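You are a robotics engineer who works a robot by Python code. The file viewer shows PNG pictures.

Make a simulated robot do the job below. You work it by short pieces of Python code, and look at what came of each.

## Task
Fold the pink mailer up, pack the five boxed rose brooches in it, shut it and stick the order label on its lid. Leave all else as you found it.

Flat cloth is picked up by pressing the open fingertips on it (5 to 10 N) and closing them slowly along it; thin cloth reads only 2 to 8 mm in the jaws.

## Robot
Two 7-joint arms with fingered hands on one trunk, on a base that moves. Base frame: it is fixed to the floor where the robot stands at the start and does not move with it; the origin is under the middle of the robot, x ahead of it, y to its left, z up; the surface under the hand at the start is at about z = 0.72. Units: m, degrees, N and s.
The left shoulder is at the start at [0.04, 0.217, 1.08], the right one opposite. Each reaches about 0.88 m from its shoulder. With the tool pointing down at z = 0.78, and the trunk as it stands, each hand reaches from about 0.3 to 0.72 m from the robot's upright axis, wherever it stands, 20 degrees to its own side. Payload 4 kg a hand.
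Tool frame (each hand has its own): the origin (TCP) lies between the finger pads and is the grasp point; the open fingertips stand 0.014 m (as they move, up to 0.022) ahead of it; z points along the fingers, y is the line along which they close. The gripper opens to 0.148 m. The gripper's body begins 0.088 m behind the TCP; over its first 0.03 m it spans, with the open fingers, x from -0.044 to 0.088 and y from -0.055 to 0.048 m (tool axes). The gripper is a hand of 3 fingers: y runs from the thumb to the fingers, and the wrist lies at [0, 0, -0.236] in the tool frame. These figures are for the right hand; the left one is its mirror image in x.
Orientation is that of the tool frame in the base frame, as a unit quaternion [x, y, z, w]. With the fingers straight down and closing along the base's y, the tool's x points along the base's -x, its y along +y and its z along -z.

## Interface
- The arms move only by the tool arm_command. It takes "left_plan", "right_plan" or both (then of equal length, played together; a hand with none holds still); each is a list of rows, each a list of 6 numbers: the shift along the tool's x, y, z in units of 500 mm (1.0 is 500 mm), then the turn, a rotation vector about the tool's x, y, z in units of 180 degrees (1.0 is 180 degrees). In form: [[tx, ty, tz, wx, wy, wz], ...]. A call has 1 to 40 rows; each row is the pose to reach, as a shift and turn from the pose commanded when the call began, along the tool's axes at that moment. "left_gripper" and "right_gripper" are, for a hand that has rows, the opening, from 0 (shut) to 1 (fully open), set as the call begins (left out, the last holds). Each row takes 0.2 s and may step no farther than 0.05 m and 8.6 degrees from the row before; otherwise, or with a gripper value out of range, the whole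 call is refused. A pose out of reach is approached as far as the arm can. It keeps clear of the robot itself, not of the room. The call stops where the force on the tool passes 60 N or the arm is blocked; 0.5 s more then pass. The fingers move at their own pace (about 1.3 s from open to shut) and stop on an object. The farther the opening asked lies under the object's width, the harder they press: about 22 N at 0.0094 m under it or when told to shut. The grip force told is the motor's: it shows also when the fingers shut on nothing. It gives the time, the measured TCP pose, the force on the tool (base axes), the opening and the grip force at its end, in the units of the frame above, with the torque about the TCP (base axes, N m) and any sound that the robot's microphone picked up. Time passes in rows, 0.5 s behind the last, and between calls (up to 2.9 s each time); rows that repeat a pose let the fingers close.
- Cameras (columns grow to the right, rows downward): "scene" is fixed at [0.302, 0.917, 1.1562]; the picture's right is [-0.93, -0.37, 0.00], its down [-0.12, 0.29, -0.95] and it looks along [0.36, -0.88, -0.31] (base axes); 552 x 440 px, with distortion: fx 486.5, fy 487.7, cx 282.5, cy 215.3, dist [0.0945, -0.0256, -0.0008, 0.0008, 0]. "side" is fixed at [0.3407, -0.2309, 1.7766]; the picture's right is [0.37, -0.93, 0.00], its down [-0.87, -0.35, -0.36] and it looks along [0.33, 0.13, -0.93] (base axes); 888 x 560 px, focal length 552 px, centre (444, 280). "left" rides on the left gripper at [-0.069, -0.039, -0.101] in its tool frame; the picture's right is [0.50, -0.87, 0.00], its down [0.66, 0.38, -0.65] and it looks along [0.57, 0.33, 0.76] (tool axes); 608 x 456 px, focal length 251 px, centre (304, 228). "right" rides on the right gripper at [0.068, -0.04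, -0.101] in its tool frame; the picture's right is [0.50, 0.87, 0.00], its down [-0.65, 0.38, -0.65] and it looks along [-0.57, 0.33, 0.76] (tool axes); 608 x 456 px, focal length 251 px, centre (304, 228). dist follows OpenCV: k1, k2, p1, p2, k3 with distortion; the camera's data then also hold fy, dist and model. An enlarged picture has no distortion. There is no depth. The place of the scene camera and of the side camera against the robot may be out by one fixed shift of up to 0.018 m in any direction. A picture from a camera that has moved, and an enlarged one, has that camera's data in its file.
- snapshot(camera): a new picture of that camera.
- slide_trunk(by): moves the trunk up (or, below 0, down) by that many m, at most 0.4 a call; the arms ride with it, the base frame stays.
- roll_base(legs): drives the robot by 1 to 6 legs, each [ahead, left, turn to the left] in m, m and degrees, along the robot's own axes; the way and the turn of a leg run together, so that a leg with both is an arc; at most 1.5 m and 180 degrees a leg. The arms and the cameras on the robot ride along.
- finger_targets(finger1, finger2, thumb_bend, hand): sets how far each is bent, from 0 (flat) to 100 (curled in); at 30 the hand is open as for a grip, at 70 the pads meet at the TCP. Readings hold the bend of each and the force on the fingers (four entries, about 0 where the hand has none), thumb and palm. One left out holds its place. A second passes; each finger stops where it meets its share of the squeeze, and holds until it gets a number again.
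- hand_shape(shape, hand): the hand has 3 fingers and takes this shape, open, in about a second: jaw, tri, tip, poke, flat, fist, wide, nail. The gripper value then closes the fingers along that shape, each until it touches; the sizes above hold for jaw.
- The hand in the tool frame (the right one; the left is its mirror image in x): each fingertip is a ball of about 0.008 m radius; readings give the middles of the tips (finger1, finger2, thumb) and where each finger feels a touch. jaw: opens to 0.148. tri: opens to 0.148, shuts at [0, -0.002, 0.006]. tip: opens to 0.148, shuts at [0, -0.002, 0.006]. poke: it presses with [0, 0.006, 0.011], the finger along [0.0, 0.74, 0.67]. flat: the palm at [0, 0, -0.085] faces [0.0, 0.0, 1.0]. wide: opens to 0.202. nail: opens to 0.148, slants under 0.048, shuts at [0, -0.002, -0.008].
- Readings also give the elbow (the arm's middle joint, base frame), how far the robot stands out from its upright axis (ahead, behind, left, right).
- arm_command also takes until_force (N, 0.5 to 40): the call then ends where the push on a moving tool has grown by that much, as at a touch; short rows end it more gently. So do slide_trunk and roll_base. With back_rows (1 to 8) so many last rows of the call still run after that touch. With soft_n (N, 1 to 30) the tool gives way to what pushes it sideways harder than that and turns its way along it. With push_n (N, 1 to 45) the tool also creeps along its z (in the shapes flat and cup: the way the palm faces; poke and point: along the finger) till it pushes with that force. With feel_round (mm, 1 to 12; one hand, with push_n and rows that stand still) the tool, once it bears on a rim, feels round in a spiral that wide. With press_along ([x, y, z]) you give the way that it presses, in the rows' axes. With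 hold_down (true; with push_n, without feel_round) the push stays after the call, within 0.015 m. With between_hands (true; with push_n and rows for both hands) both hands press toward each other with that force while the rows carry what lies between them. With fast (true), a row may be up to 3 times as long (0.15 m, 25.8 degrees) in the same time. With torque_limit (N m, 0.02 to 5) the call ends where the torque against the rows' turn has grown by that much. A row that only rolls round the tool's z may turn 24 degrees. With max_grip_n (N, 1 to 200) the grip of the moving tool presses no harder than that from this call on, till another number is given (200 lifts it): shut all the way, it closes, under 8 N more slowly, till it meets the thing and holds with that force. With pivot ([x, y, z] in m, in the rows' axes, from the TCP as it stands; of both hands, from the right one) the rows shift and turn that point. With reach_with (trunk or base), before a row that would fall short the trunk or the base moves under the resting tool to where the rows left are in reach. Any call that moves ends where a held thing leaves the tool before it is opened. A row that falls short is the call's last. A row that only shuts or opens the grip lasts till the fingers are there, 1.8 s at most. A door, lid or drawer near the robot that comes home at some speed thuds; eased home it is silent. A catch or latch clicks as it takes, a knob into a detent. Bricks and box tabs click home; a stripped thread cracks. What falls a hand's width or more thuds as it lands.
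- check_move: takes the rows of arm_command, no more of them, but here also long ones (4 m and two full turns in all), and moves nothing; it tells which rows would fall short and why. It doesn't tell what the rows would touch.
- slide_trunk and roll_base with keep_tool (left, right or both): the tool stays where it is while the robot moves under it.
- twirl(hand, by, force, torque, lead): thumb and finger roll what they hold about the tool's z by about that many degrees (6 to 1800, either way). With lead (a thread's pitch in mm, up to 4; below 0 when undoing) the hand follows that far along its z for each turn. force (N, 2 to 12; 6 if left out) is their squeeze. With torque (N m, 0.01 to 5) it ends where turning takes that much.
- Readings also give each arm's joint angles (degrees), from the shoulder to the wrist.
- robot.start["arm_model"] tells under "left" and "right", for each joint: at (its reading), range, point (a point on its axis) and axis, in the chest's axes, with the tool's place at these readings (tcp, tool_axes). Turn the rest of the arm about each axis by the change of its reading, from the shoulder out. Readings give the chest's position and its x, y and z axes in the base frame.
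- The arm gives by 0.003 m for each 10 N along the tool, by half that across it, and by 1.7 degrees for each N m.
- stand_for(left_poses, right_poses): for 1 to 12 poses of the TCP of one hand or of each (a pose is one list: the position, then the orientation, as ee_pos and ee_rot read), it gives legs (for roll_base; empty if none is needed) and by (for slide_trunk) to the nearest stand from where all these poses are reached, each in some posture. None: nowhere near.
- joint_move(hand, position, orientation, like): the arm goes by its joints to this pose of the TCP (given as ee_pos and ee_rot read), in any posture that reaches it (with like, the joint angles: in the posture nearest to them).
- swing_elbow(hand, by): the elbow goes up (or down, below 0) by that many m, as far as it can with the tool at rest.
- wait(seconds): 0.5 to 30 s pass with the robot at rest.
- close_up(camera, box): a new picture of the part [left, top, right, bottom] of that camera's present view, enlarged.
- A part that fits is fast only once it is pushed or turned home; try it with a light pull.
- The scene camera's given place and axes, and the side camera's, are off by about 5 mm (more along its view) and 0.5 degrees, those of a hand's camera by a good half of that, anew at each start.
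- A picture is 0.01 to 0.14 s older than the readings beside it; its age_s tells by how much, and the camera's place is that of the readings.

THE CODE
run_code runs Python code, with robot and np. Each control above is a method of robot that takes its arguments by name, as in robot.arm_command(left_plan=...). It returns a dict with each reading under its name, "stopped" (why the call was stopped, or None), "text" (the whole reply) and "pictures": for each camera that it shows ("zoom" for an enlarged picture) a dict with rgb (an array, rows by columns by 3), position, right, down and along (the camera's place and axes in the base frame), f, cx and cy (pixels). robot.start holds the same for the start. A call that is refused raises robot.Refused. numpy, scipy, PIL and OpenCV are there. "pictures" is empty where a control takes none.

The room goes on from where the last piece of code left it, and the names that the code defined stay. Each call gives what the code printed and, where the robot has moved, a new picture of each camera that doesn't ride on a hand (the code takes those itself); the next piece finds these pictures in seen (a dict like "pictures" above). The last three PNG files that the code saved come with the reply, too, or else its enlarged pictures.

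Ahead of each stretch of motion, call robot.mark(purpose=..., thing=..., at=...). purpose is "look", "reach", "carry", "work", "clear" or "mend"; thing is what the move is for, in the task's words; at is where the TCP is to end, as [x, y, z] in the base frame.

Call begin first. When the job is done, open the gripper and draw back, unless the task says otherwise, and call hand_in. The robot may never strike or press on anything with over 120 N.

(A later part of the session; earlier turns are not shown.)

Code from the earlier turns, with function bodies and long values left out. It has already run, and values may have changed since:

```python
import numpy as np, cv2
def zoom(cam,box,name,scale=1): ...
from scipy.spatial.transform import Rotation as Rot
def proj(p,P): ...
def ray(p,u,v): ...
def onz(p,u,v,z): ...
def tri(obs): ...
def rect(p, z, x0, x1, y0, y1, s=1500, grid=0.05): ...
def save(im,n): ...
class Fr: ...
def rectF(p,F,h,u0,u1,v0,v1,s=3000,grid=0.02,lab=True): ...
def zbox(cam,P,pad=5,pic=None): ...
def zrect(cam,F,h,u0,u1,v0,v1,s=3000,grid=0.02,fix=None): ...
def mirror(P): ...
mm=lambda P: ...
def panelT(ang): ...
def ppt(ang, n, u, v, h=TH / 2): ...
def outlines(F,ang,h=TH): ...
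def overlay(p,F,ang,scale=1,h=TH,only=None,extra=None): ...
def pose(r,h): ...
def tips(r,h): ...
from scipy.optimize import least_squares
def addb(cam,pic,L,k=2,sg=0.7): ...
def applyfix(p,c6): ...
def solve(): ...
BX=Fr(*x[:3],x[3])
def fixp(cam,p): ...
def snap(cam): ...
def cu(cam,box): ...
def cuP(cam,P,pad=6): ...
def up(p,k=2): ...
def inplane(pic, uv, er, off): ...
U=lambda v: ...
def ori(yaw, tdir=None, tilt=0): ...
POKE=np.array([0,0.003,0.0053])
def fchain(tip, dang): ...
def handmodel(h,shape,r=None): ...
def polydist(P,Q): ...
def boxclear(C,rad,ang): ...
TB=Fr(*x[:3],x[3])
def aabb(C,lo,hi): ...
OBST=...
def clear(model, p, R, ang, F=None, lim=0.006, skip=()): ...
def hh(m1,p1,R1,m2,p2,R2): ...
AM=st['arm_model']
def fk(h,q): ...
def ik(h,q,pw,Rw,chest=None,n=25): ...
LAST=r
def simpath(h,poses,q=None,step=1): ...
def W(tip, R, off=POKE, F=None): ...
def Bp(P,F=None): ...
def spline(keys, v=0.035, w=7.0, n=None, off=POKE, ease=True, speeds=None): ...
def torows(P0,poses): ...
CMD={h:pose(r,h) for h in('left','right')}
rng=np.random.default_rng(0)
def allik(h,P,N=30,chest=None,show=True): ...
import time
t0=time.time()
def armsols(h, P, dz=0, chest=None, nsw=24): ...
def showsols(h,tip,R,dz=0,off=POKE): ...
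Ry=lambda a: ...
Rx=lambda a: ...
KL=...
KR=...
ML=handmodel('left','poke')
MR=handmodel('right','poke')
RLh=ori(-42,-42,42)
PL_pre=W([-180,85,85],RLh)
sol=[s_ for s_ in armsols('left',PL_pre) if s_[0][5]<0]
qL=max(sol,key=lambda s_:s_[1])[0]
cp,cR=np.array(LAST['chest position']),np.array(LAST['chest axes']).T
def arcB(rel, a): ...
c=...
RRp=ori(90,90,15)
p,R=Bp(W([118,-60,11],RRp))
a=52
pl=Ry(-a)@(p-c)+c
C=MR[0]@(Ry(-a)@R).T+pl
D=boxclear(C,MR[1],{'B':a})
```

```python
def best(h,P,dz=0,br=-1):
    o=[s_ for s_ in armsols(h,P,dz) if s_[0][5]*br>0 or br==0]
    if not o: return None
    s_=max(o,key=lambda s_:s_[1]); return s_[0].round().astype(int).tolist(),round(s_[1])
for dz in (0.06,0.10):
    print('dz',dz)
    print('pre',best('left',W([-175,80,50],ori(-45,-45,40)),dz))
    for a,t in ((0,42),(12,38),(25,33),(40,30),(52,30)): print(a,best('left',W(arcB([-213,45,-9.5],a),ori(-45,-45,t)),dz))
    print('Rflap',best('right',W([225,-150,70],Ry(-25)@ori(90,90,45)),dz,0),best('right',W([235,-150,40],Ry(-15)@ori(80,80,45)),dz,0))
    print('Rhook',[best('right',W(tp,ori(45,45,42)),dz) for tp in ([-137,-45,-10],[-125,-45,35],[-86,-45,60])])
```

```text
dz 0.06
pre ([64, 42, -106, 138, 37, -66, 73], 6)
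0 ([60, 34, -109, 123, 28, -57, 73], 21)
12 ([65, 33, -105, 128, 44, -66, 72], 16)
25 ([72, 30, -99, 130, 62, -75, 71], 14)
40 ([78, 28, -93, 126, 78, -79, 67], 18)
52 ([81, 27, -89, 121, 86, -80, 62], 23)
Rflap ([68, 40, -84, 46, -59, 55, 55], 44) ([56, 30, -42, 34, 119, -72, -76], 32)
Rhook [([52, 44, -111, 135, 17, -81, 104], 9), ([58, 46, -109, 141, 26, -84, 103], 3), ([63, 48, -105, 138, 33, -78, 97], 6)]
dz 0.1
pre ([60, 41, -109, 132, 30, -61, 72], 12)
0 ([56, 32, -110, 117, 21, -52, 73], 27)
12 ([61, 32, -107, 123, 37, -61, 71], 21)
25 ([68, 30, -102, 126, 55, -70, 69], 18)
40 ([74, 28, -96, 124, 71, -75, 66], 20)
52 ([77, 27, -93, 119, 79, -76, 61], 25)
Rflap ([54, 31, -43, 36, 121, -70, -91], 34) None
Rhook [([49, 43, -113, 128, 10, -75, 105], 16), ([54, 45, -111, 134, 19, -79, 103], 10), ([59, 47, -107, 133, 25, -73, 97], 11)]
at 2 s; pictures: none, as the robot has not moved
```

```python
def brief(r,hands=('left','right'),F=None):
    F=F or BX
    print('t',r['t'],'stopped:',r['stopped'],'chest z',r['chest position'][2])
    for h in hands:
        T=F.l(tips(r,h))*1000; p,R=pose(r,h)
        print(' ',h,'thumb',T[2].round(1),'tcp',(F.l(p)*1000).round(1),'F',(F.R.T@np.array(r[h+'_force'])).round(1),'ff',r[h+'_finger forces'],'q',np.round(r[h+'_joint angles']).astype(int).tolist(),'w',r[h+'_gripper_width'],'err',round(np.linalg.norm(p-CMD[h][0])*1000,1),round(np.degrees(Rot.from_matrix(R.T@CMD[h][1]).magnitude()),1))
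    known=('t:','left_','right_','trunk travel','robot x','stands out','chest ')
    for l in r['text'].split('\n'):
        if l and not l.startswith(known): print('  >',l)
    for k in r:
        if k.startswith(('left_','right_')) and k.split('_',1)[1] not in('ee_pos','ee_rot','force','moment','gripper_width','gripper_force','shape','bend','finger forces','fingertips','joint angles','elbow'): print('  +',k,r[k])
def sync(r,hands=('left','right')):
    global LAST; LAST=r
    for h in hands: CMD[h]=pose(r,h)
def pad(a,n): return a+[a[-1]]*(n-len(a))
def chk(left=None,right=None):
    kw={}; n=max(len(left or []),len(right or []))
    if left: kw['left_plan']=torows(CMD['left'],pad(left,n))
    if right: kw['right_plan']=torows(CMD['right'],pad(right,n))
    return robot.check_move(**kw)['text']
def go(left=None,right=None,quiet=False,**kw):
    global LAST
    n=max(len(left or []),len(right or []))
    if left: kw['left_plan']=torows(CMD['left'],pad(left,n))
    if right: kw['right_plan']=torows(CMD['right'],pad(right,n))
    r=robot.arm_command(**kw); LAST=r
    for h,P in(('left',left),('right',right)):
        if P:
            m=pose(r,h)
            if r['stopped'] or kw.get('push_n') or kw.get('soft_n') or np.linalg.norm(m[0]-P[-1][0])>0.008: CMD[h]=m
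            else: CMD[h]=P[-1]
    if not quiet: brief(r)
    return r
def jm(h,P,like=None):
    kw=dict(hand=h,position=P[0].tolist(),orientation=Rot.from_matrix(P[1]).as_quat().tolist())
    if like is not None: kw['like']=[float(a) for a in like]
    r=robot.joint_move(**kw); sync(r,(h,)); 
    if not r['stopped']: CMD[h]=P
    brief(r); return r
def mark(purpose,thing,P): robot.mark(purpose=purpose,thing=thing,at=[round(float(a),3) for a in (P[0] if isinstance(P,tuple) else P)])
PL_pre=W([-178,80,45],ori(-45,-45,36))
mark('reach','pink mailer',PL_pre)
r=robot.slide_trunk(by=0.06); sync(r)
r=robot.hand_shape(shape='poke',hand='right'); sync(r)
b=best('left',PL_pre); print(b)
r=jm('left',PL_pre,b[0])
```

```text
([65, 40, -106, 138, 44, -71, 73], 6)
t 10.4 stopped: None chest z 1.1397
  left thumb [-179.1   80.4   43.1] tcp [-181.9   83.1   47.7] F [ 0.1 -0.2  0.2] ff [0.0, 0.0, 0.0, 0.0, 0.1, 0.1] q [64, 40, -105, 138, 45, -72, 73] w 0.0001 err 0.8 0.4
  right thumb [ -59.5 -295.1  355.3] tcp [ -59.8 -295.2  361.2] F [ 1.2  0.5 -0.6] ff [0.0, 0.1, 0.0, 0.0, 0.0, 0.0] q [105, 66, -72, 114, -135, 154, 78] w 0.0001 err 0.2 0.0
at 10 s; pictures: scene, side
```

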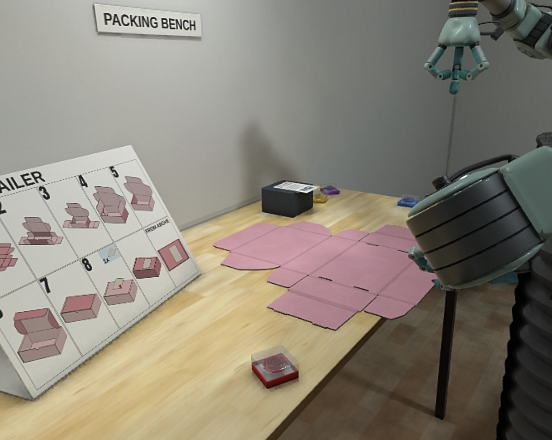

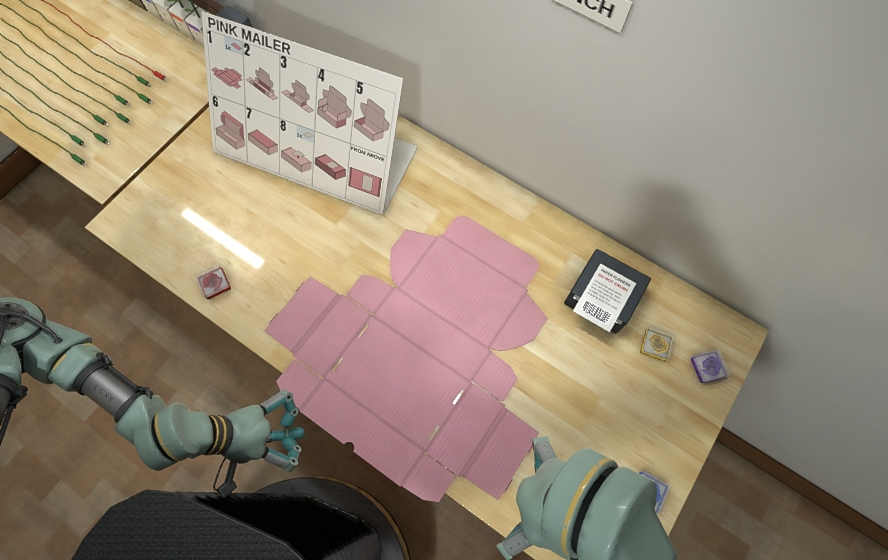

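```python
def pathclear(h,poses,model,ang,F=None,lim=0.005,skip=()):
    worst={}
    for i,P in enumerate(poses):
        a=ang(i) if callable(ang) else ang
        for k,v in clear(model,*Bp(P,F),a,F,lim,skip).items():
            if k not in worst or v<worst[k][0]: worst[k]=(v,i)
    return worst
RLh=ori(-45,-45,42)
kl=[CMD['left'],W([-172,72,5],ori(-45,-45,40)),W([-163,64,-11],RLh),W([-138,45,-12],RLh)]
RRp=ori(90,90,15)
kr=[CMD['right'],W([50,-150,150],ori(95,90,10)),W([118,-62,45],RRp),W([118,-60,17],RRp)]
pr=spline(kr,speeds=[0.04,0.035,0.012]); pl=spline(kl,speeds=[0.02,0.012,0.012],n=len(pr))
print(len(pr),pathclear('left',pl,ML,{}),pathclear('right',pr,MR,{}))
print(chk(pl,pr))
```

```text
16 {'F:thtip': (3.9, 12), 'F:thdist': (4.0, 12), 'F:thmid': (3.7, 15)} {}
every row is in reach
left fingertips at the last pose, as now bent (base frame): [[0.354, -0.002, 0.739], [0.381, 0.015, 0.74], [0.377, -0.009, 0.705]]
right fingertips at the last pose, as now bent (base frame): [[0.587, -0.169, 0.776], [0.62, -0.176, 0.776], [0.603, -0.172, 0.737]]
at 10 s; pictures: scene, side
```

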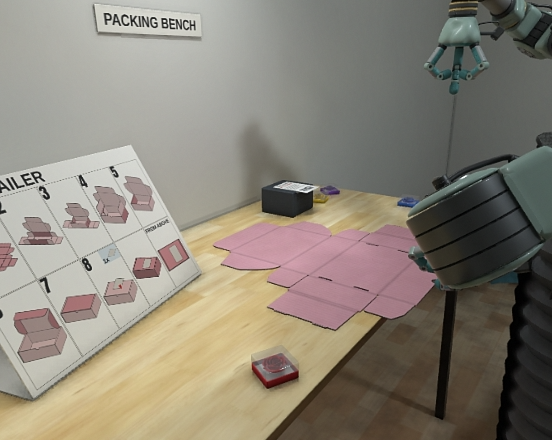

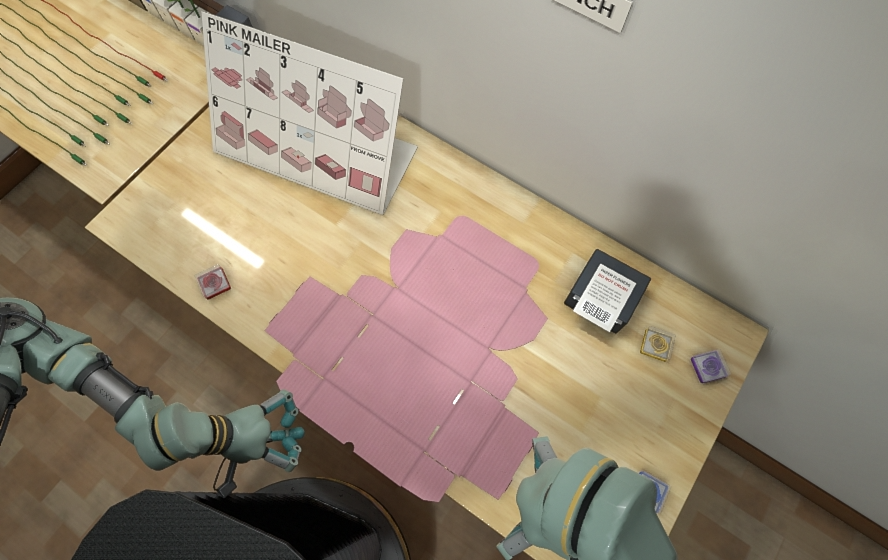

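```python
def line(h,d,n,F=None):
    F=F or BX; p,R=CMD[h]; dw=F.d(np.array(d)/1000); return [(p+dw*(i+1)/n,R) for i in range(n)]
r=go(pl,pr)
mark('work','pink mailer back wall',W([118,-60,10],RRp))
r=go(right=line('right',[0,0,-12],8),until_force=6)
```

```text
t 14.6 stopped: None chest z 1.1377
  left thumb [-140.2   44.8  -14.5] tcp [-143.4   47.9  -10.3] F [0.  0.3 0.7] ff [0.0, 0.1, 0.1, 0.0, 0.0, 0.0] q [54, 35, -103, 124, 30, -59, 68] w 0.0001 err 1.8 0.3
  right thumb [118.6 -62.   18.6] tcp [118.2 -63.5  24.3] F [-0.5 -0.3  0.1] ff [0.0, 0.0, 0.1, 0.0, 0.0, 0.1] q [62, 28, -65, 67, -135, 94, 107] w 0.0001 err 3.1 0.2
  > left joints allow a turn about the tool's z of: [290.0, -160.0]
  > right joints allow a turn about the tool's z of: [80.0, -290.0]
t 16.9 stopped: stopped in row 8 (right hand): the force on the tool changed by as much as was asked; the commanded pose now lies on the row's line, as far along as the tool got chest z 1.1377
  left thumb [-140.1   45.3  -14.5] tcp [-143.3   48.4  -10.3] F [-0.6 -0.  -0.2] ff [0.1, 0.0, 0.0, 0.0, 0.0, 0.1] q [54, 35, -103, 124, 30, -59, 68] w 0.0001 err 1.5 0.3
  right thumb [117.1 -60.2  13.1] tcp [117.5 -63.   17.3] F [0.8 1.4 2.4] ff [0.0, 0.1, 0.0, 0.1, 2.9, 0.0] q [61, 28, -65, 67, -135, 93, 107] w 0.0001 err 0.0 0.0
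  > right joints allow a turn about the tool's z of: [80.0, -290.0]
  > stopped in row 8 (right hand): the force on the tool changed by as much as was asked; the commanded pose now lies on the row's line, as far along as the tool got
  + right_touch [None, None, [-0.0002, 0.0016, 0.0154]]
at 17 s; pictures: scene, side
```

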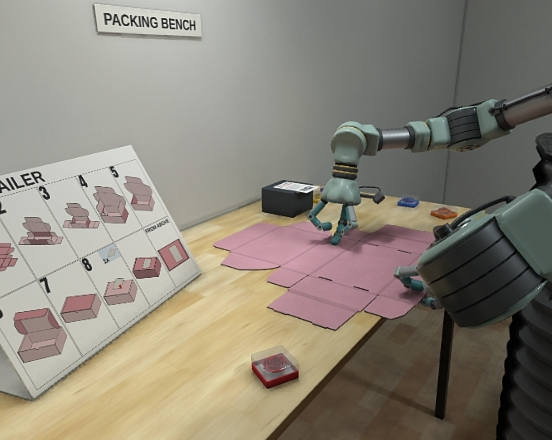

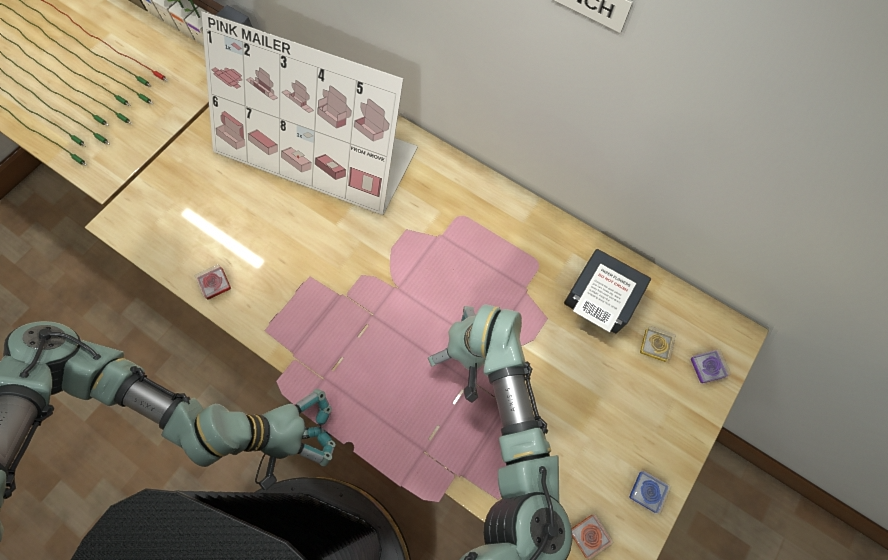

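```python
def hold(h,N,n=3,F=None,d=(0,0,-1)):
    F=F or BX; p,R=CMD[h]
    return go(**{h:[CMD[h]]*n},push_n=N,hold_down=True,press_along=[float(a) for a in R.T@F.d(U(d))])
r=hold('right',9)
def tiltL(a): return np.interp(a,[0,12,25,40,52],[42,38,33,30,30])
kl=[CMD['left']]+[W(arcB([-213,45,-10.5],a),ori(-45,-45,tiltL(a))) for a in (3,8,14,21,28)]
pl=spline(kl,v=0.012)
mark('work','pink mailer back fold',pl[-1])
r=go(left=pl)
Z=cu('scene',[200,150,500,350]); save(up(Z),'a.png')
```

```text
t 18.0 stopped: None chest z 1.1388
  left thumb [-140.6   44.8  -14.4] tcp [-143.8   47.9  -10.2] F [ 0.7 -0.1  0.9] ff [0.0, 0.0, 0.1, 0.1, 0.0, 0.1] q [54, 35, -103, 124, 30, -59, 68] w 0.0001 err 2.1 0.3
  right thumb [117.1 -60.3  12.9] tcp [117.5 -63.1  17.1] F [-0.6 -2.   8.4] ff [0.0, 0.0, 0.0, 0.0, 7.7, 0.0] q [61, 28, -65, 66, -135, 93, 107] w 0.0001 err 0.0 0.0
  > right joints allow a turn about the tool's z of: [80.0, -290.0]
  + left_mean force [-0.04, 0.0, -0.26]
  + right_mean force [-1.22, -0.3, 6.84]
  + right_still pressing with 9
  + right_touch [None, None, [-0.0007, 0.0032, 0.0138]]
t 21.0 stopped: None chest z 1.1384
  left thumb [-117.8   45.9   92.1] tcp [-120.5   48.5   97. ] F [-0.7  0.  -1.3] ff [0.0, 0.0, 0.0, 0.1, 1.8, 0.0] q [76, 29, -101, 131, 64, -74, 74] w 0.0001 err 2.0 0.3
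  right thumb [117.8 -61.   13.6] tcp [117.9 -62.8  18.7] F [-0.1  0.1 10.1] ff [0.0, 0.0, 0.0, 0.1, 9.6, 0.0] q [61, 28, -65, 67, -135, 93, 107] w 0.0001 err 1.7 0.3
  > left joints allow a turn about the tool's z of: [290.0, -110.0]
  + left_touch [None, None, [0.0013, 0.0035, 0.0028]]
  + right_still pressing with 9
  + right_touch [None, None, [0.0055, 0.0023, 0.0147]]
at 21 s; pictures: scene, side, a.png
```

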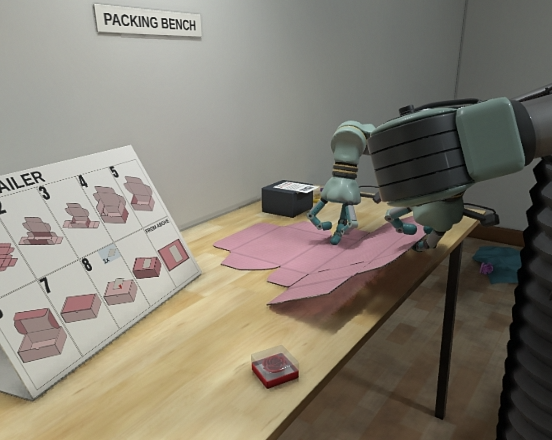

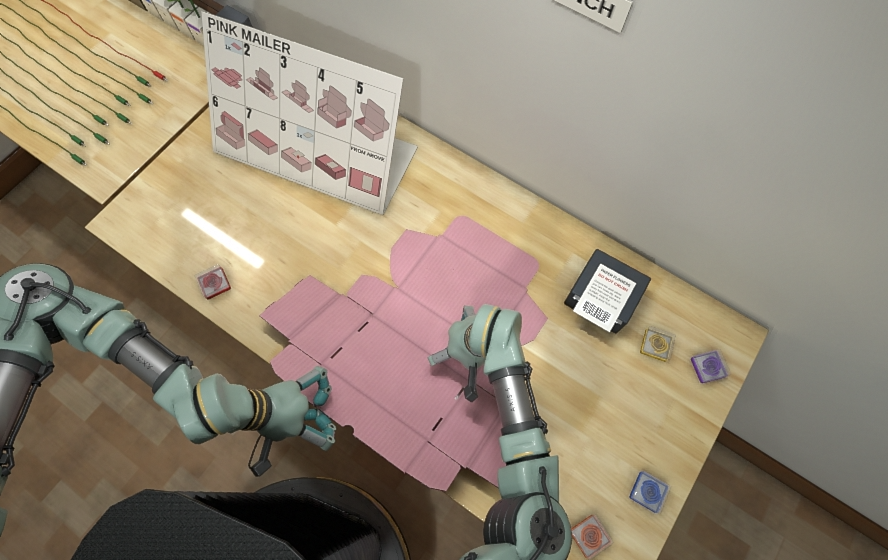

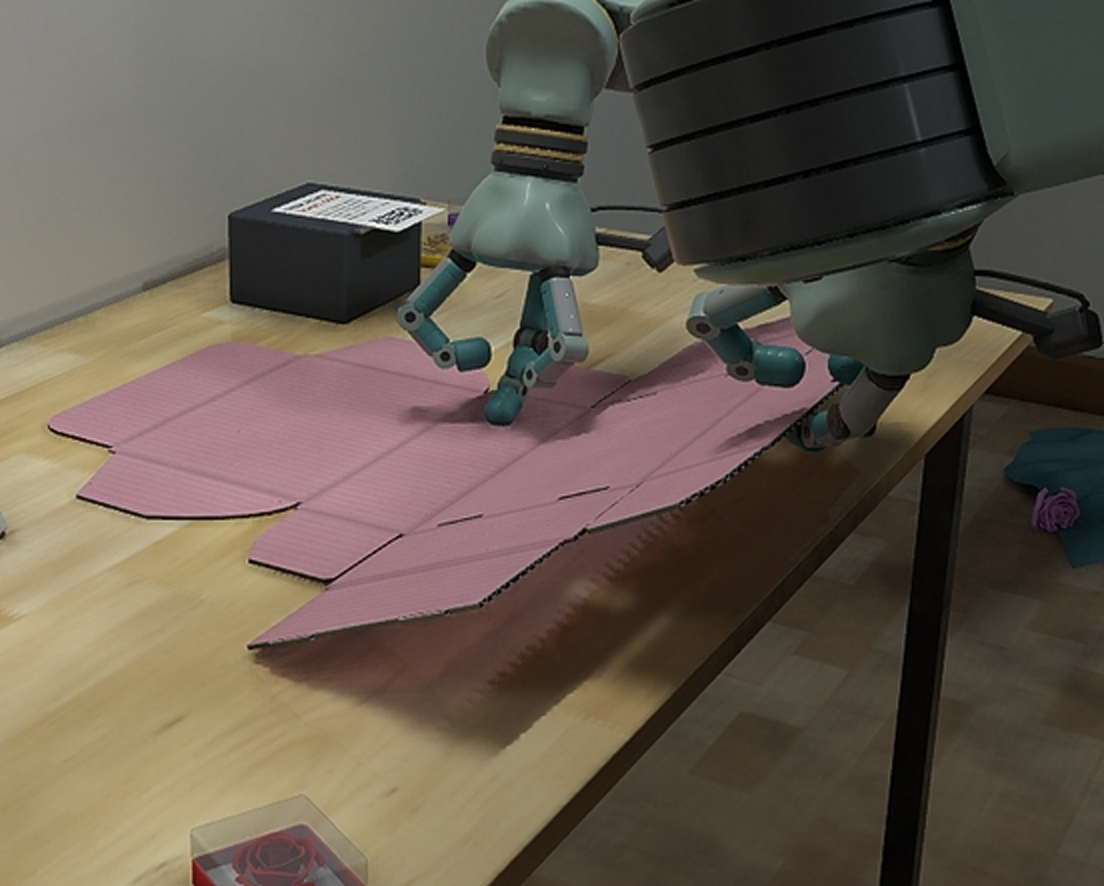

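```python
class Fr3(Fr):
    def __init__(s,o,R): s.o=np.array(o); s.R=np.array(R); s.a=np.degrees(np.arctan2(R[1,0],R[0,0]))
def rootB(F,a):   # back wall flat in frame F, base raised by a
    c=np.array([0.0763,0,0.0015]); return Fr3(F.w(c-Ry(a)@c),F.R@Ry(a))
def fit(obs,ang0,free,F0=None,freeF=(0.003,0.003,1.0),root=None,sig=25):
    # obs: (pic, scale, panel, u_mm, v_mm, h_mm, px, py)
    F0=F0 or BX
    def build(z):
        F=Fr(F0.o[0]+z[0],F0.o[1]+z[1],F0.a+z[2],F0.o[2]); a=dict(ang0); a.update({k:z[3+i] for i,k in enumerate(free)})
        return F,a,(root(F,a) if root else F)
    def res(z):
        F,a,G=build(z); T=panelT(a); r=[]
        for pic,k,n,u,v,h,px,py in obs:
            X=G.w(T[n][0]@(np.array([u,v,h])/1000)+T[n][1]); d=(X-pic['position'])@pic['along']
            r+=list((proj(pic,X)-np.array([px,py])/k)*d/pic['f']/0.001)
        return np.r_[r,z[:3]/np.array(freeF),[(z[3+i]-ang0.get(k,0))/sig for i,k in enumerate(free)]]
    s=least_squares(res,np.r_[0,0,0,[ang0.get(k,0) for k in free]],x_scale=np.r_[.001,.001,1,np.ones(len(free))],loss='soft_l1')
    F,a,G=build(s.x); print('shift',(F0.l(F.o)*1000).round(1),'turn',round(s.x[2],2),{k:round(float(v),1) for k,v in a.items()},'res mm',s.fun[:2*len(obs)].round(1).tolist())
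    return F,a,G
ob=[(Z,2,'iL',70.5,273.8,3,249,646),(Z,2,'iL',-70.5,273.8,3,481,603),(Z,2,'eFL',-132.7,188.3,3,683,501),(Z,2,'fL',268.7,174,3,77,494),(Z,2,'eBL',132.7,188.3,3,249,559),(Z,2,'base',40,113.5,3,460,521),(Z,2,'base',-40,113.5,3,584,493)]
F_,a_,G_=fit(ob,{'B':25,'F':8},['B','F','oL'],root=lambda F,a:rootB(F,a['B']))
save(overlay(Z,G_,a_,2),'a.png'); Zs=cu('side',[250,205,565,510]); save(overlay(Zs,G_,a_,1.4),'b.png')
```

```text
shift [ 1.4 -1.2  0. ] turn 0.5 {'B': 25.1, 'F': 3.9, 'oL': 0.1} res mm [0.2, 0.3, 0.4, -0.6, -2.1, 0.5, 0.2, 0.5, 0.6, -0.4, 0.2, 0.4, -0.5, 0.4]
at 21 s; pictures: a.png, b.png
```

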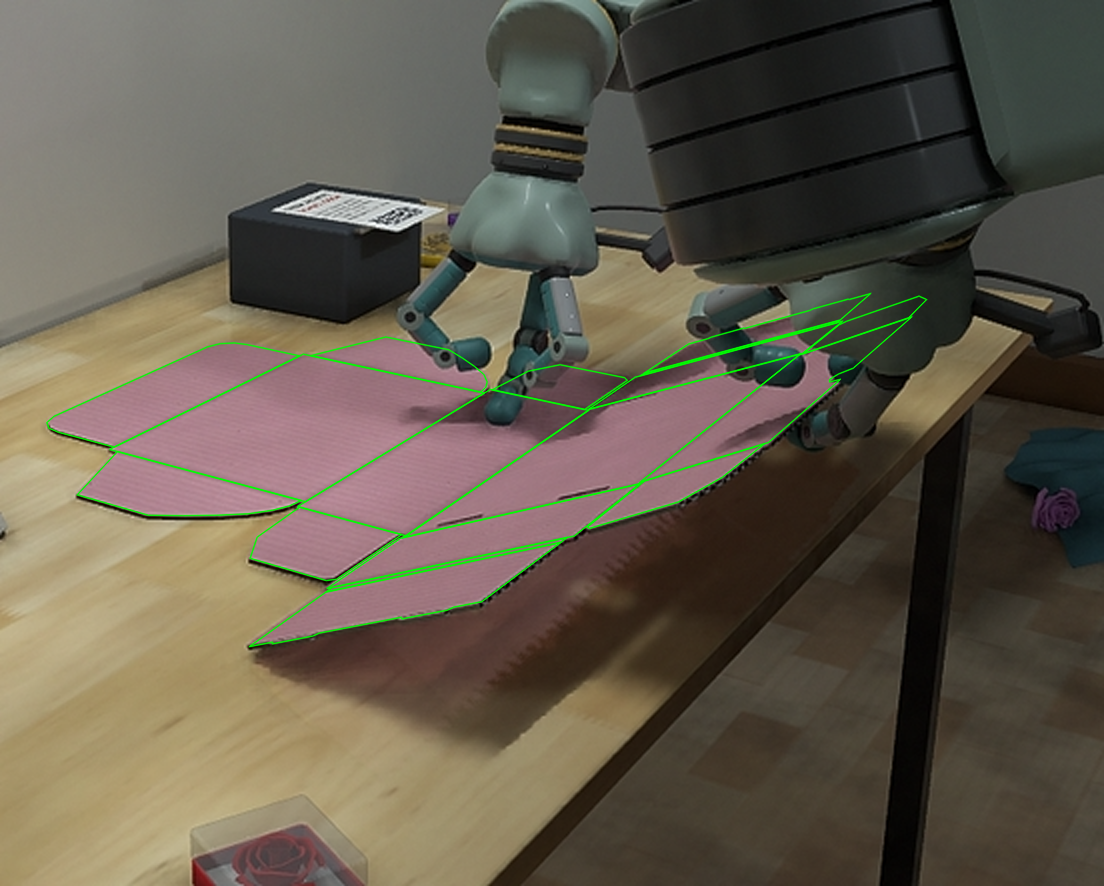

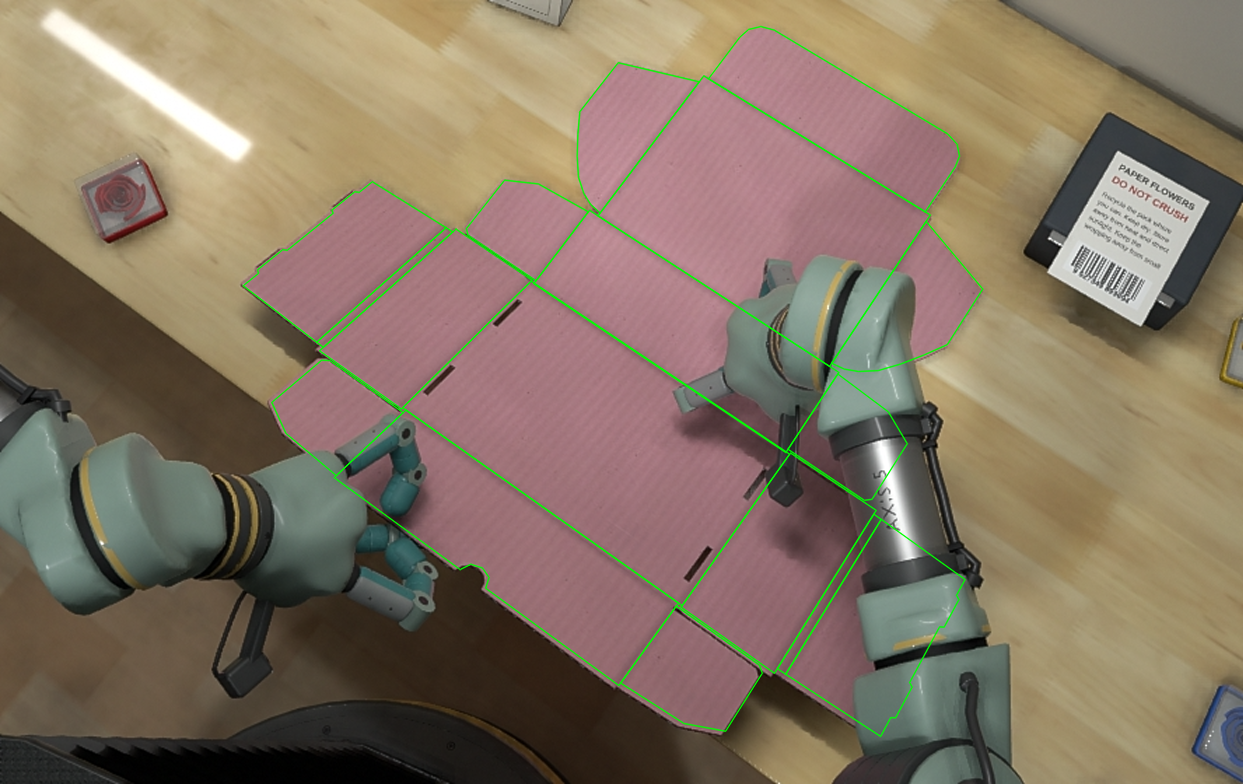

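```python
BX=F_
kl=[CMD['left']]+[W(arcB([-211,45,-10.5],a),ori(-45,-45,tiltL(a))) for a in (35,43,51)]
pl=spline(kl,v=0.014)
mark('work','pink mailer back fold',pl[-1])
r=go(left=pl)
Z=cu('scene',[200,120,500,350]); save(overlay(Z,rootB(BX,48),{'B':48,'F':4},2),'a.png')
kl=[CMD['left']]+[W(arcB([-rr,45,-10.5],a),ori(-45,-45,30)) for a,rr in ((44,212),(37,214))]
pl=spline(kl,v=0.014)
mark('clear','pink mailer',pl[-1])
r=go(left=pl)
Z=cu('scene',[200,120,500,350]); save(up(Z),'b.png')
```

```text
t 23.3 stopped: None chest z 1.1376
  left thumb [-65.4  45.7 156.8] tcp [-68.   48.1 161.8] F [-1.6  1.1 -0.8] ff [0.0, 0.1, 0.0, 0.0, 1.7, 0.0] q [88, 26, -98, 122, 82, -71, 66] w 0.0001 err 0.7 0.3
  right thumb [115.7 -60.3  13.4] tcp [115.8 -62.1  18.5] F [-0.7  1.   9.9] ff [0.1, 0.0, 0.0, 0.0, 9.2, 0.0] q [61, 28, -65, 67, -135, 93, 107] w 0.0001 err 1.6 0.3
  > left joints allow a turn about the tool's z of: [280.0, -100.0]
  + left_touch [None, None, [0.0037, 0.0044, 0.0045]]
  + right_still pressing with 9
  + right_touch [None, None, [0.0028, 0.0006, 0.0143]]
t 25.1 stopped: None chest z 1.1376
  left thumb [-101.5   46.8  119.4] tcp [-104.    49.2  124.4] F [-0.8  0.  -0.5] ff [0.1, 0.1, 0.0, 0.0, 0.8, 0.1] q [83, 27, -101, 128, 73, -74, 73] w 0.0001 err 1.0 0.3
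  right thumb [115.  -59.2  12.6] tcp [115.1 -61.   17.7] F [-0.6  0.3  7.9] ff [0.0, 0.1, 0.0, 0.0, 8.6, 0.0] q [61, 28, -65, 67, -135, 93, 107] w 0.0001 err 2.0 0.3
  > left joints allow a turn about the tool's z of: [290.0, -100.0]
  + left_touch [None, None, [0.003, 0.0054, 0.0026]]
  + right_still pressing with 9
  + right_touch [None, None, [0.0017, 0.0024, 0.0149]]
at 25 s; pictures: scene, side, a.png, b.png
```

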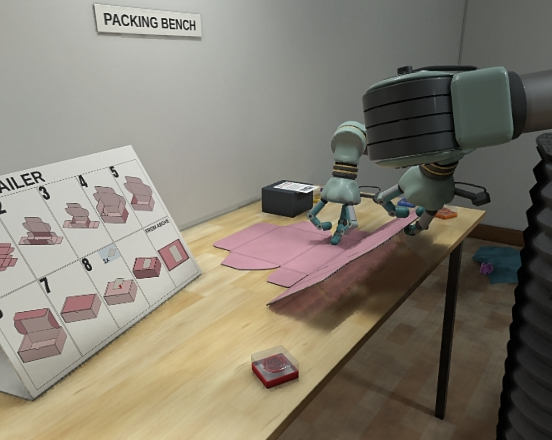

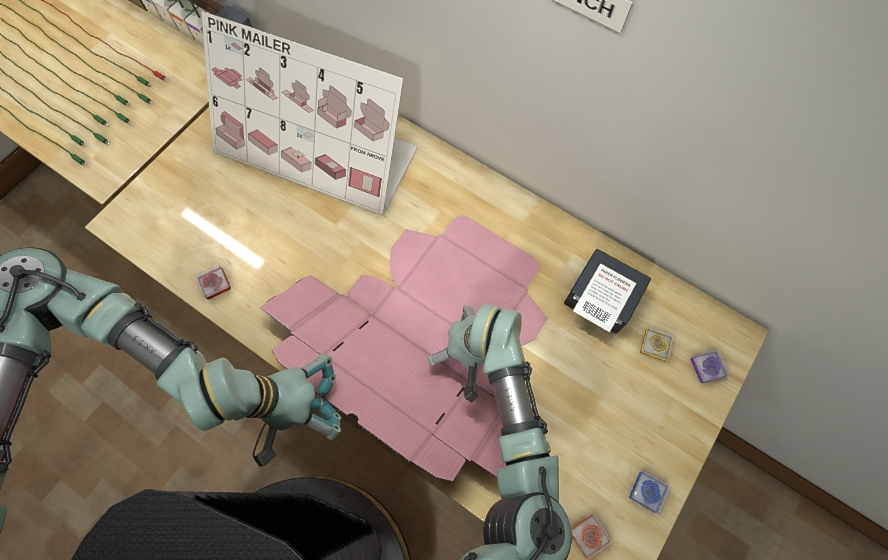

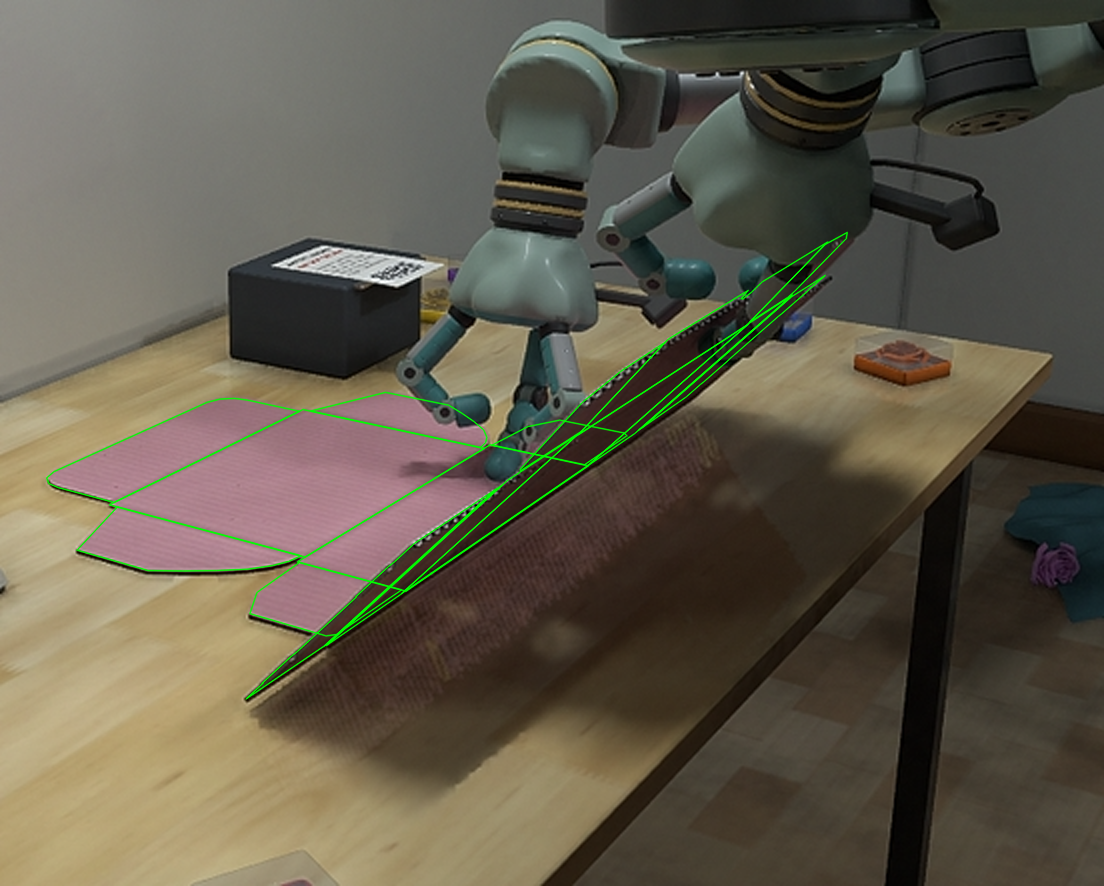

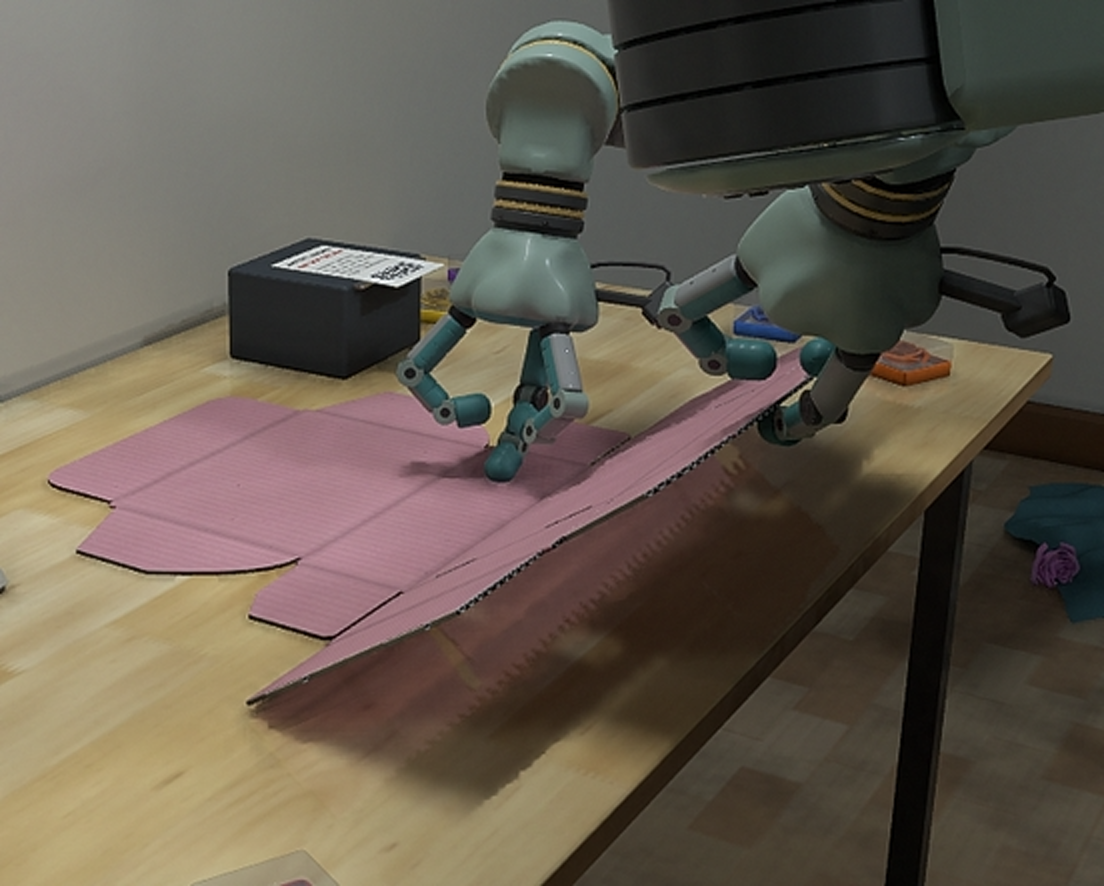

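```python
def fat(m):
    r_=m[1].copy(); r_[[n.endswith('tip') or n.endswith('dist') for n in m[2]]]=0.0095; return m[0],r_,m[2]
ML=fat(handmodel('left','poke')); MR=fat(handmodel('right','poke'))
def under(ang,n,u,v,gap=0.0095):   # ball centre (mm) against the outer face of a panel
    return ppt(ang,n,u/1000,v/1000,-gap)*1000
def lidstate(B): 
    k=np.clip((B-24)/22,0,1); return {'B':B,'lid':-1+11*k,'fR':11*k}
for B,opts in ((24,[(23,50),(10,50),(23,60)]),(50,[(35,55),(25,62),(45,55)]),(80,[(50,60),(35,68),(60,60)]),(113,[(70,65),(55,72),(40,78),(85,65)])):
    a=lidstate(B); tip=under(a,'fR',235,-156)
    for psi,t in opts:
        P=W(tip,Ry(-psi)@ori(90,90,t))
        print(B,psi,t,tip.round(),clear(MR,*Bp(P),a,lim=0.01,skip=('thtip',)),best('right',P,0,1),best('right',P,0,-1))
```

```text
24 23 50 [ 226. -156.   55.] {'fR:f1tip': 6.2, 'fR:thdist': 0.7, 'fR:f2tip': 6.2, 'fR:f2dist': 6.6, 'fR:f1dist': 6.6, 'fR:thmid': 4.2} ([66, 29, -78, 16, -59, 77, 32], 14) ([61, 25, -25, 16, 116, -86, -97], 14)
24 10 50 [ 226. -156.   55.] {'fR:f1tip': 8.8, 'fR:thdist': 0.7, 'fR:f2tip': 2.3, 'fR:f2dist': 1.2, 'fR:thmid': 4.2, 'fR:f2mid': 2.9} None None
24 23 60 [ 226. -156.   55.] {'fR:f1tip': 4.6, 'fR:thdist': 1.6, 'fR:f1mid': 9.2, 'fR:f2tip': 4.6, 'fR:f2dist': 4.3, 'fR:f1dist': 4.3, 'fR:thmid': 7.6, 'fR:f2mid': 7.9} None None
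50 35 55 [ 168. -157.  131.] {'fR:f1tip': 7.6, 'fR:thdist': 2.0, 'fR:f2tip': 0.6, 'fR:f2dist': -4.7, 'fR:f1dist': 8.9, 'fR:thmid': 9.2, 'fR:f2mid': -0.0} ([68, 55, -87, 71, -41, 44, 44], 60) ([49, 51, -50, 71, 135, -57, -93], 29)
50 25 62 [ 168. -157.  131.] {'fR:f1tip': 7.7, 'fR:thdist': 2.4, 'fR:f2tip': 3.6, 'fR:f2dist': 0.4, 'fR:f1dist': 8.9, 'fR:f2mid': 4.6} ([68, 50, -86, 56, -40, 64, 39], 54) ([46, 40, -29, 56, 135, -85, -81], 29)
50 45 55 [ 168. -157.  131.] {'fR:f1tip': 6.7, 'fR:thdist': 2.1, 'fR:f2tip': 1.7, 'fR:f2dist': -3.8, 'fR:f1dist': 7.3, 'fR:thmid': 9.4, 'fR:f2mid': -0.6} ([65, 57, -86, 75, -31, 35, 31], 61) ([44, 52, -48, 75, 134, -48, -105], 30)
80 50 60 [  91. -157.  159.] {'fR:f1tip': 7.5, 'fR:thdist': 2.2, 'fR:f2tip': 3.3, 'fR:f2dist': 1.6, 'fR:f1dist': 9.1, 'fR:thmid': 9.7, 'fR:f2mid': 6.9} ([64, 68, -89, 94, -14, 28, 15], 50) ([33, 62, -44, 94, 139, -38, -114], 25)
80 35 68 [  91. -157.  159.] {'fR:f1tip': 7.6, 'fR:thdist': 2.2, 'fR:f1dist': 8.5, 'fR:thmid': 9.8} ([67, 63, -92, 82, -21, 48, 25], 55) ([32, 53, -31, 82, 143, -66, -94], 21)
80 60 60 [  91. -157.  159.] {'fR:f1tip': 7.6, 'fR:thdist': 2.3, 'fR:f2tip': 2.2, 'fR:f2dist': -2.2, 'fR:f1dist': 8.8, 'fR:f2mid': 1.9} ([59, 68, -87, 95, 0, 26, -8], 49) ([24, 58, -32, 95, 135, -38, -123], 29)
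113 70 65 [   3. -157.  142.] {'fR:f1tip': 7.3, 'fR:thdist': 2.1, 'fR:f2tip': 9.3, 'fR:f2dist': 9.6, 'fR:f1dist': 8.5, 'fR:thmid': 9.5} ([57, 73, -99, 105, 30, 34, -57], 39) ([-2, 41, 3, 106, 126, -58, -124], 38)
113 55 72 [   3. -157.  142.] {'fR:f1tip': 7.7, 'fR:thdist': 1.8, 'fR:f1dist': 7.9, 'fR:thmid': 8.3} ([62, 71, -100, 99, 7, 42, -24], 45) ([5, 48, -6, 99, 138, -63, -114], 26)
113 40 78 [   3. -157.  142.] {'fR:f1tip': 8.4, 'fR:thdist': 1.2, 'fR:f1dist': 7.7, 'fR:thmid': 5.7} ([43, 68, -73, 91, -19, 53, 8], 53) ([69, 68, -109, 91, -150, -55, -160], 12)
113 85 65 [   3. -157.  142.] {'fR:f1tip': 7.8, 'fR:thdist': 2.5, 'fR:f2tip': 5.5, 'fR:f2dist': 3.2, 'fR:f1dist': 8.9, 'fR:f2mid': 7.0} ([55, 71, -101, 103, 35, 44, -82], 41) ([65, 70, -113, 103, -115, -48, 117], 34)
at 25 s; pictures: none, as the robot has not moved
```

```python
def shoulder(h):
    return np.array(LAST['chest position'])+np.array(LAST['chest axes']).T@np.array(AM[h]['point'][1])
def alld(model,p,R,ang,F=None,other=None,contact=('thtip',),soft=('thdist',)):
    F=F or BX; C=model[0]@R.T+p; D=boxclear(C,model[1],ang); Ct=TB.l(F.w(C))
    d=np.min(list(D.values()),0); d[np.isin(model[2],contact)]=1; d[np.isin(model[2],soft)]+=0.004
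    for k,(lo,hi) in OBST.items(): d=np.minimum(d,aabb(Ct,lo,hi)-model[1]-0.002)
    if other is not None:
        B_=other[0][0]@other[2].T+other[1]; d=np.minimum(d,(np.linalg.norm(C[:,None]-B_,axis=-1)-other[0][1]).min(1)-model[1]-0.02)
    return d
def optori(h,model,tip,ang,R0,want=0.006,other=None,off=POKE,wr=(0.36,0.605),F=None,kreg=1/25,**kw):
    F=F or BX; sh=F.l(shoulder(h)); tip=np.array(tip)/1000
    def res(z):
        R=Rot.from_rotvec(z).as_matrix()@R0; p=tip-R@off; d=alld(model,p,R,ang,F,other,**kw)
        wd=np.linalg.norm(p+R@[0,0,-0.236]-sh)
        return np.r_[np.maximum(0,want-d)/0.003,max(0,wd-wr[1])/0.003,max(0,wr[0]-wd)/0.003,np.degrees(z)*kreg]
    s=least_squares(res,np.zeros(3),diff_step=None,x_scale=0.1,max_nfev=40)
    R=Rot.from_rotvec(s.x).as_matrix()@R0; return R
def desc(R):
    z=R[:,2]; t=np.degrees(np.arccos(-z[2])); td=np.degrees(np.arctan2(z[1],z[0]))
    R0=ori(0,td,t)@ori(0).T; y=(R0.T@R)[:,1]; return [int(round(a)) for a in (np.degrees(np.arctan2(y[1],y[0])),td,t)]
PLhold=W([18,-5,13],ori(-35,-30,33))
Rk=Ry(-23)@ori(65,65,50); SW=[]
for B in (24,40,55,70,85,100,114):
    a=lidstate(B); tip=under(a,'fR',208,-148)
    Rk=optori('right',MR,tip,a,Rk,other=(ML,*Bp(PLhold))); P=W(tip,Rk); SW.append((B,tip,Rk))
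    print(B,tip.round(),desc(Rk),clear(MR,*Bp(P),a,lim=0.005,skip=('thtip',)),hh(MR,*Bp(P),ML,*Bp(PLhold)),best('right',P,0,1),'L',clear(ML,*Bp(PLhold),a,lim=0.02,skip=('thtip','thdist')))
```

```text
24 [ 201. -148.   44.] [77, 51, 66] {'fR:thdist': 1.0} (148, 'f1prox', 'f1prox') ([53, 48, -79, 66, -22, 21, 52], 64) L {'base:thmid': 4.8, 'base:thprox': 15.8, 'table:thmid': 7.8, 'table:thprox': 18.8}
40 [ 176. -149.   88.] [81, 38, 79] {'fR:thdist': 1.0} (121, 'f1prox', 'f1prox') ([24, 45, -39, 87, -107, 4, 111], 57) L {'base:thmid': 4.8, 'base:thprox': 15.8, 'table:thmid': 7.8, 'table:thprox': 18.8}
55 [ 146. -149.  113.] [94, 36, 90] {'fR:thmid': 4.9, 'fR:thdist': 0.9} (103, 'f1prox', 'f1prox') ([13, 40, -26, 92, 1, 4, -20], 52) L {'base:thmid': 4.8, 'base:thprox': 15.8, 'table:thmid': 7.8, 'table:thprox': 18.8}
70 [ 115. -149.  127.] [111, 38, 99] {'fR:thmid': 4.9, 'fR:f2tip': 5.0, 'fR:thdist': 1.0} (94, 'f1prox', 'f1prox') ([7, 37, -19, 93, -4, 17, -39], 51) L {'base:thmid': 4.8, 'base:thprox': 15.8, 'table:thmid': 7.8, 'table:thprox': 18.8}
85 [  81. -149.  133.] [129, 41, 105] {'fR:thmid': 4.9, 'fR:f2tip': 4.9, 'fR:thdist': 1.0} (89, 'f1prox', 'f1prox') ([1, 32, -11, 93, -21, 29, -47], 51) L {'base:thmid': 4.8, 'base:thprox': 15.8, 'table:thmid': 7.8, 'table:thprox': 18.8}
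100 [  47. -149.  130.] [150, 43, 104] {'fR:thmid': 4.9, 'fR:f2tip': 4.7, 'fR:thdist': 1.0} (96, 'f1prox', 'f1prox') ([2, 46, -29, 98, 24, 32, -106], 46) L {'base:thmid': 4.8, 'base:thprox': 15.8, 'B:f2prox': 6.2, 'B:f2mid': 11.2, 'lid:f2prox': 5.1, 'lid:f2mid': 11.4, 'table:thmid': 7.8, 'table:thprox': 18.8}
114 [  17. -149.  119.] [168, 43, 104] {'fR:f2tip': 4.6, 'fR:thdist': 1.1} (95, 'thtip', 'f1prox') ([-9, 34, -11, 101, -12, 29, -96], 43) L {'base:thmid': 4.8, 'base:thprox': 15.8, 'B:f2prox': -4.8, 'B:f2dist': 13.6, 'B:f2mid': -6.6, 'lid:f2prox': -9.5, 'lid:wrist': -1.4, 'lid:palm': -2.3, 'lid:f2dist': 16.4, 'lid:f2mid': -6.7, 'lid:neck': 10.1, 'tuck:wrist': -25.3, 'tuck:neck': 11.6, 'table:thmid': 7.8, 'table:thprox': 18.8}
at 25 s; pictures: none, as the robot has not moved
```

```python
for u_,az,t in ((-10,-25,35),(-20,-25,35),(-20,-10,35),(-28,-25,35)):
    P=W([u_,-5,12.6],ori(az,az,t)); print(u_,az,clear(ML,*Bp(P),lidstate(116),lim=0.025,skip=('thtip','thdist')),best('left',P))
PLhold=W([-20,-5,12.6],ori(-20,-20,35))
SW=[]
for B,psi,yw,t in ((24,23,78,52),(40,28,82,58),(55,32,85,63),(70,37,87,67),(85,43,88,70),(100,50,90,72),(114,56,90,72)):
    a=lidstate(B); tip=under(a,'fR',222,-159)
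    Rk=optori('right',MR,tip,a,Ry(-psi)@ori(yw,yw,t),want=0.003,wr=(0.36,0.615),kreg=1/6); P=W(tip,Rk); SW.append((B,tip,Rk))
    print(B,tip.round(),desc(Rk),clear(MR,*Bp(P),a,lim=0.005,skip=('thtip',)),hh(MR,*Bp(P),ML,*Bp(PLhold)),best('right',P,0,1))
```

```text
-10 -25 {'base:thmid': 3.7, 'base:thprox': 13.5, 'F:thmid': 24.1, 'F:thprox': 19.8, 'B:f2prox': 23.4, 'lid:f2prox': 14.7, 'lid:palm': 21.6, 'lid:f2mid': 21.3, 'tuck:wrist': 1.0, 'table:thmid': 6.7, 'table:thprox': 16.5} ([66, 13, -100, 101, 52, -74, 86], 36)
-20 -25 {'base:thmid': 3.7, 'base:thprox': 13.5, 'F:thmid': 17.0, 'F:thprox': 14.9, 'lid:f2prox': 22.8, 'tuck:wrist': 9.9, 'table:thmid': 6.7, 'table:thprox': 16.5} ([65, 13, -100, 103, 52, -76, 88], 36)
-20 -10 {'base:thmid': 3.7, 'base:thprox': 13.5, 'F:thmid': 15.0, 'F:thprox': 13.8, 'tuck:wrist': 20.2, 'table:thmid': 6.7, 'table:thprox': 16.5} ([64, 8, -100, 102, 54, -91, 109], 31)
-28 -25 {'base:thmid': 3.7, 'base:thprox': 13.5, 'F:thmid': 13.1, 'F:thprox': 13.5, 'tuck:wrist': 17.2, 'table:thmid': 6.7, 'table:thprox': 16.5} ([65, 13, -100, 105, 52, -77, 90], 36)
24 [ 214. -159.   49.] [89, 63, 60] {'fR:thdist': 0.9} (194, 'f1prox', 'f1prox') ([59, 42, -77, 47, -45, 49, 51], 45)
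40 [ 185. -160.   99.] [97, 66, 68] {'fR:f2dist': 2.8, 'fR:thdist': 1.9, 'fR:f2mid': 2.2} (179, 'f1prox', 'f1prox') ([64, 51, -89, 60, -21, 46, 34], 58)
55 [ 150. -160.  127.] [105, 71, 70] {'fR:f2dist': 3.0, 'fR:thdist': 2.3, 'fR:f2mid': 2.8} (168, 'f1prox', 'f1prox') ([64, 56, -88, 68, -23, 49, 29], 59)
70 [ 115. -160.  141.] [112, 73, 74] {'fR:thdist': 2.3} (156, 'f1prox', 'f1prox') ([64, 60, -91, 76, -16, 48, 19], 56)
85 [  78. -160.  147.] [119, 75, 77] {'fR:thdist': 2.2} (143, 'f1prox', 'f1prox') ([53, 64, -78, 84, -20, 47, 14], 60)
100 [  40. -160.  142.] [127, 76, 79] {'fR:thdist': 2.2} (130, 'f1mid', 'f1prox') ([63, 68, -97, 90, -1, 46, -10], 50)
114 [   7. -160.  129.] [132, 75, 80] {'fR:thdist': 1.8} (110, 'thtip', 'f1prox') ([60, 70, -100, 96, 8, 44, -27], 47)
at 25 s; pictures: none, as the robot has not moved
```

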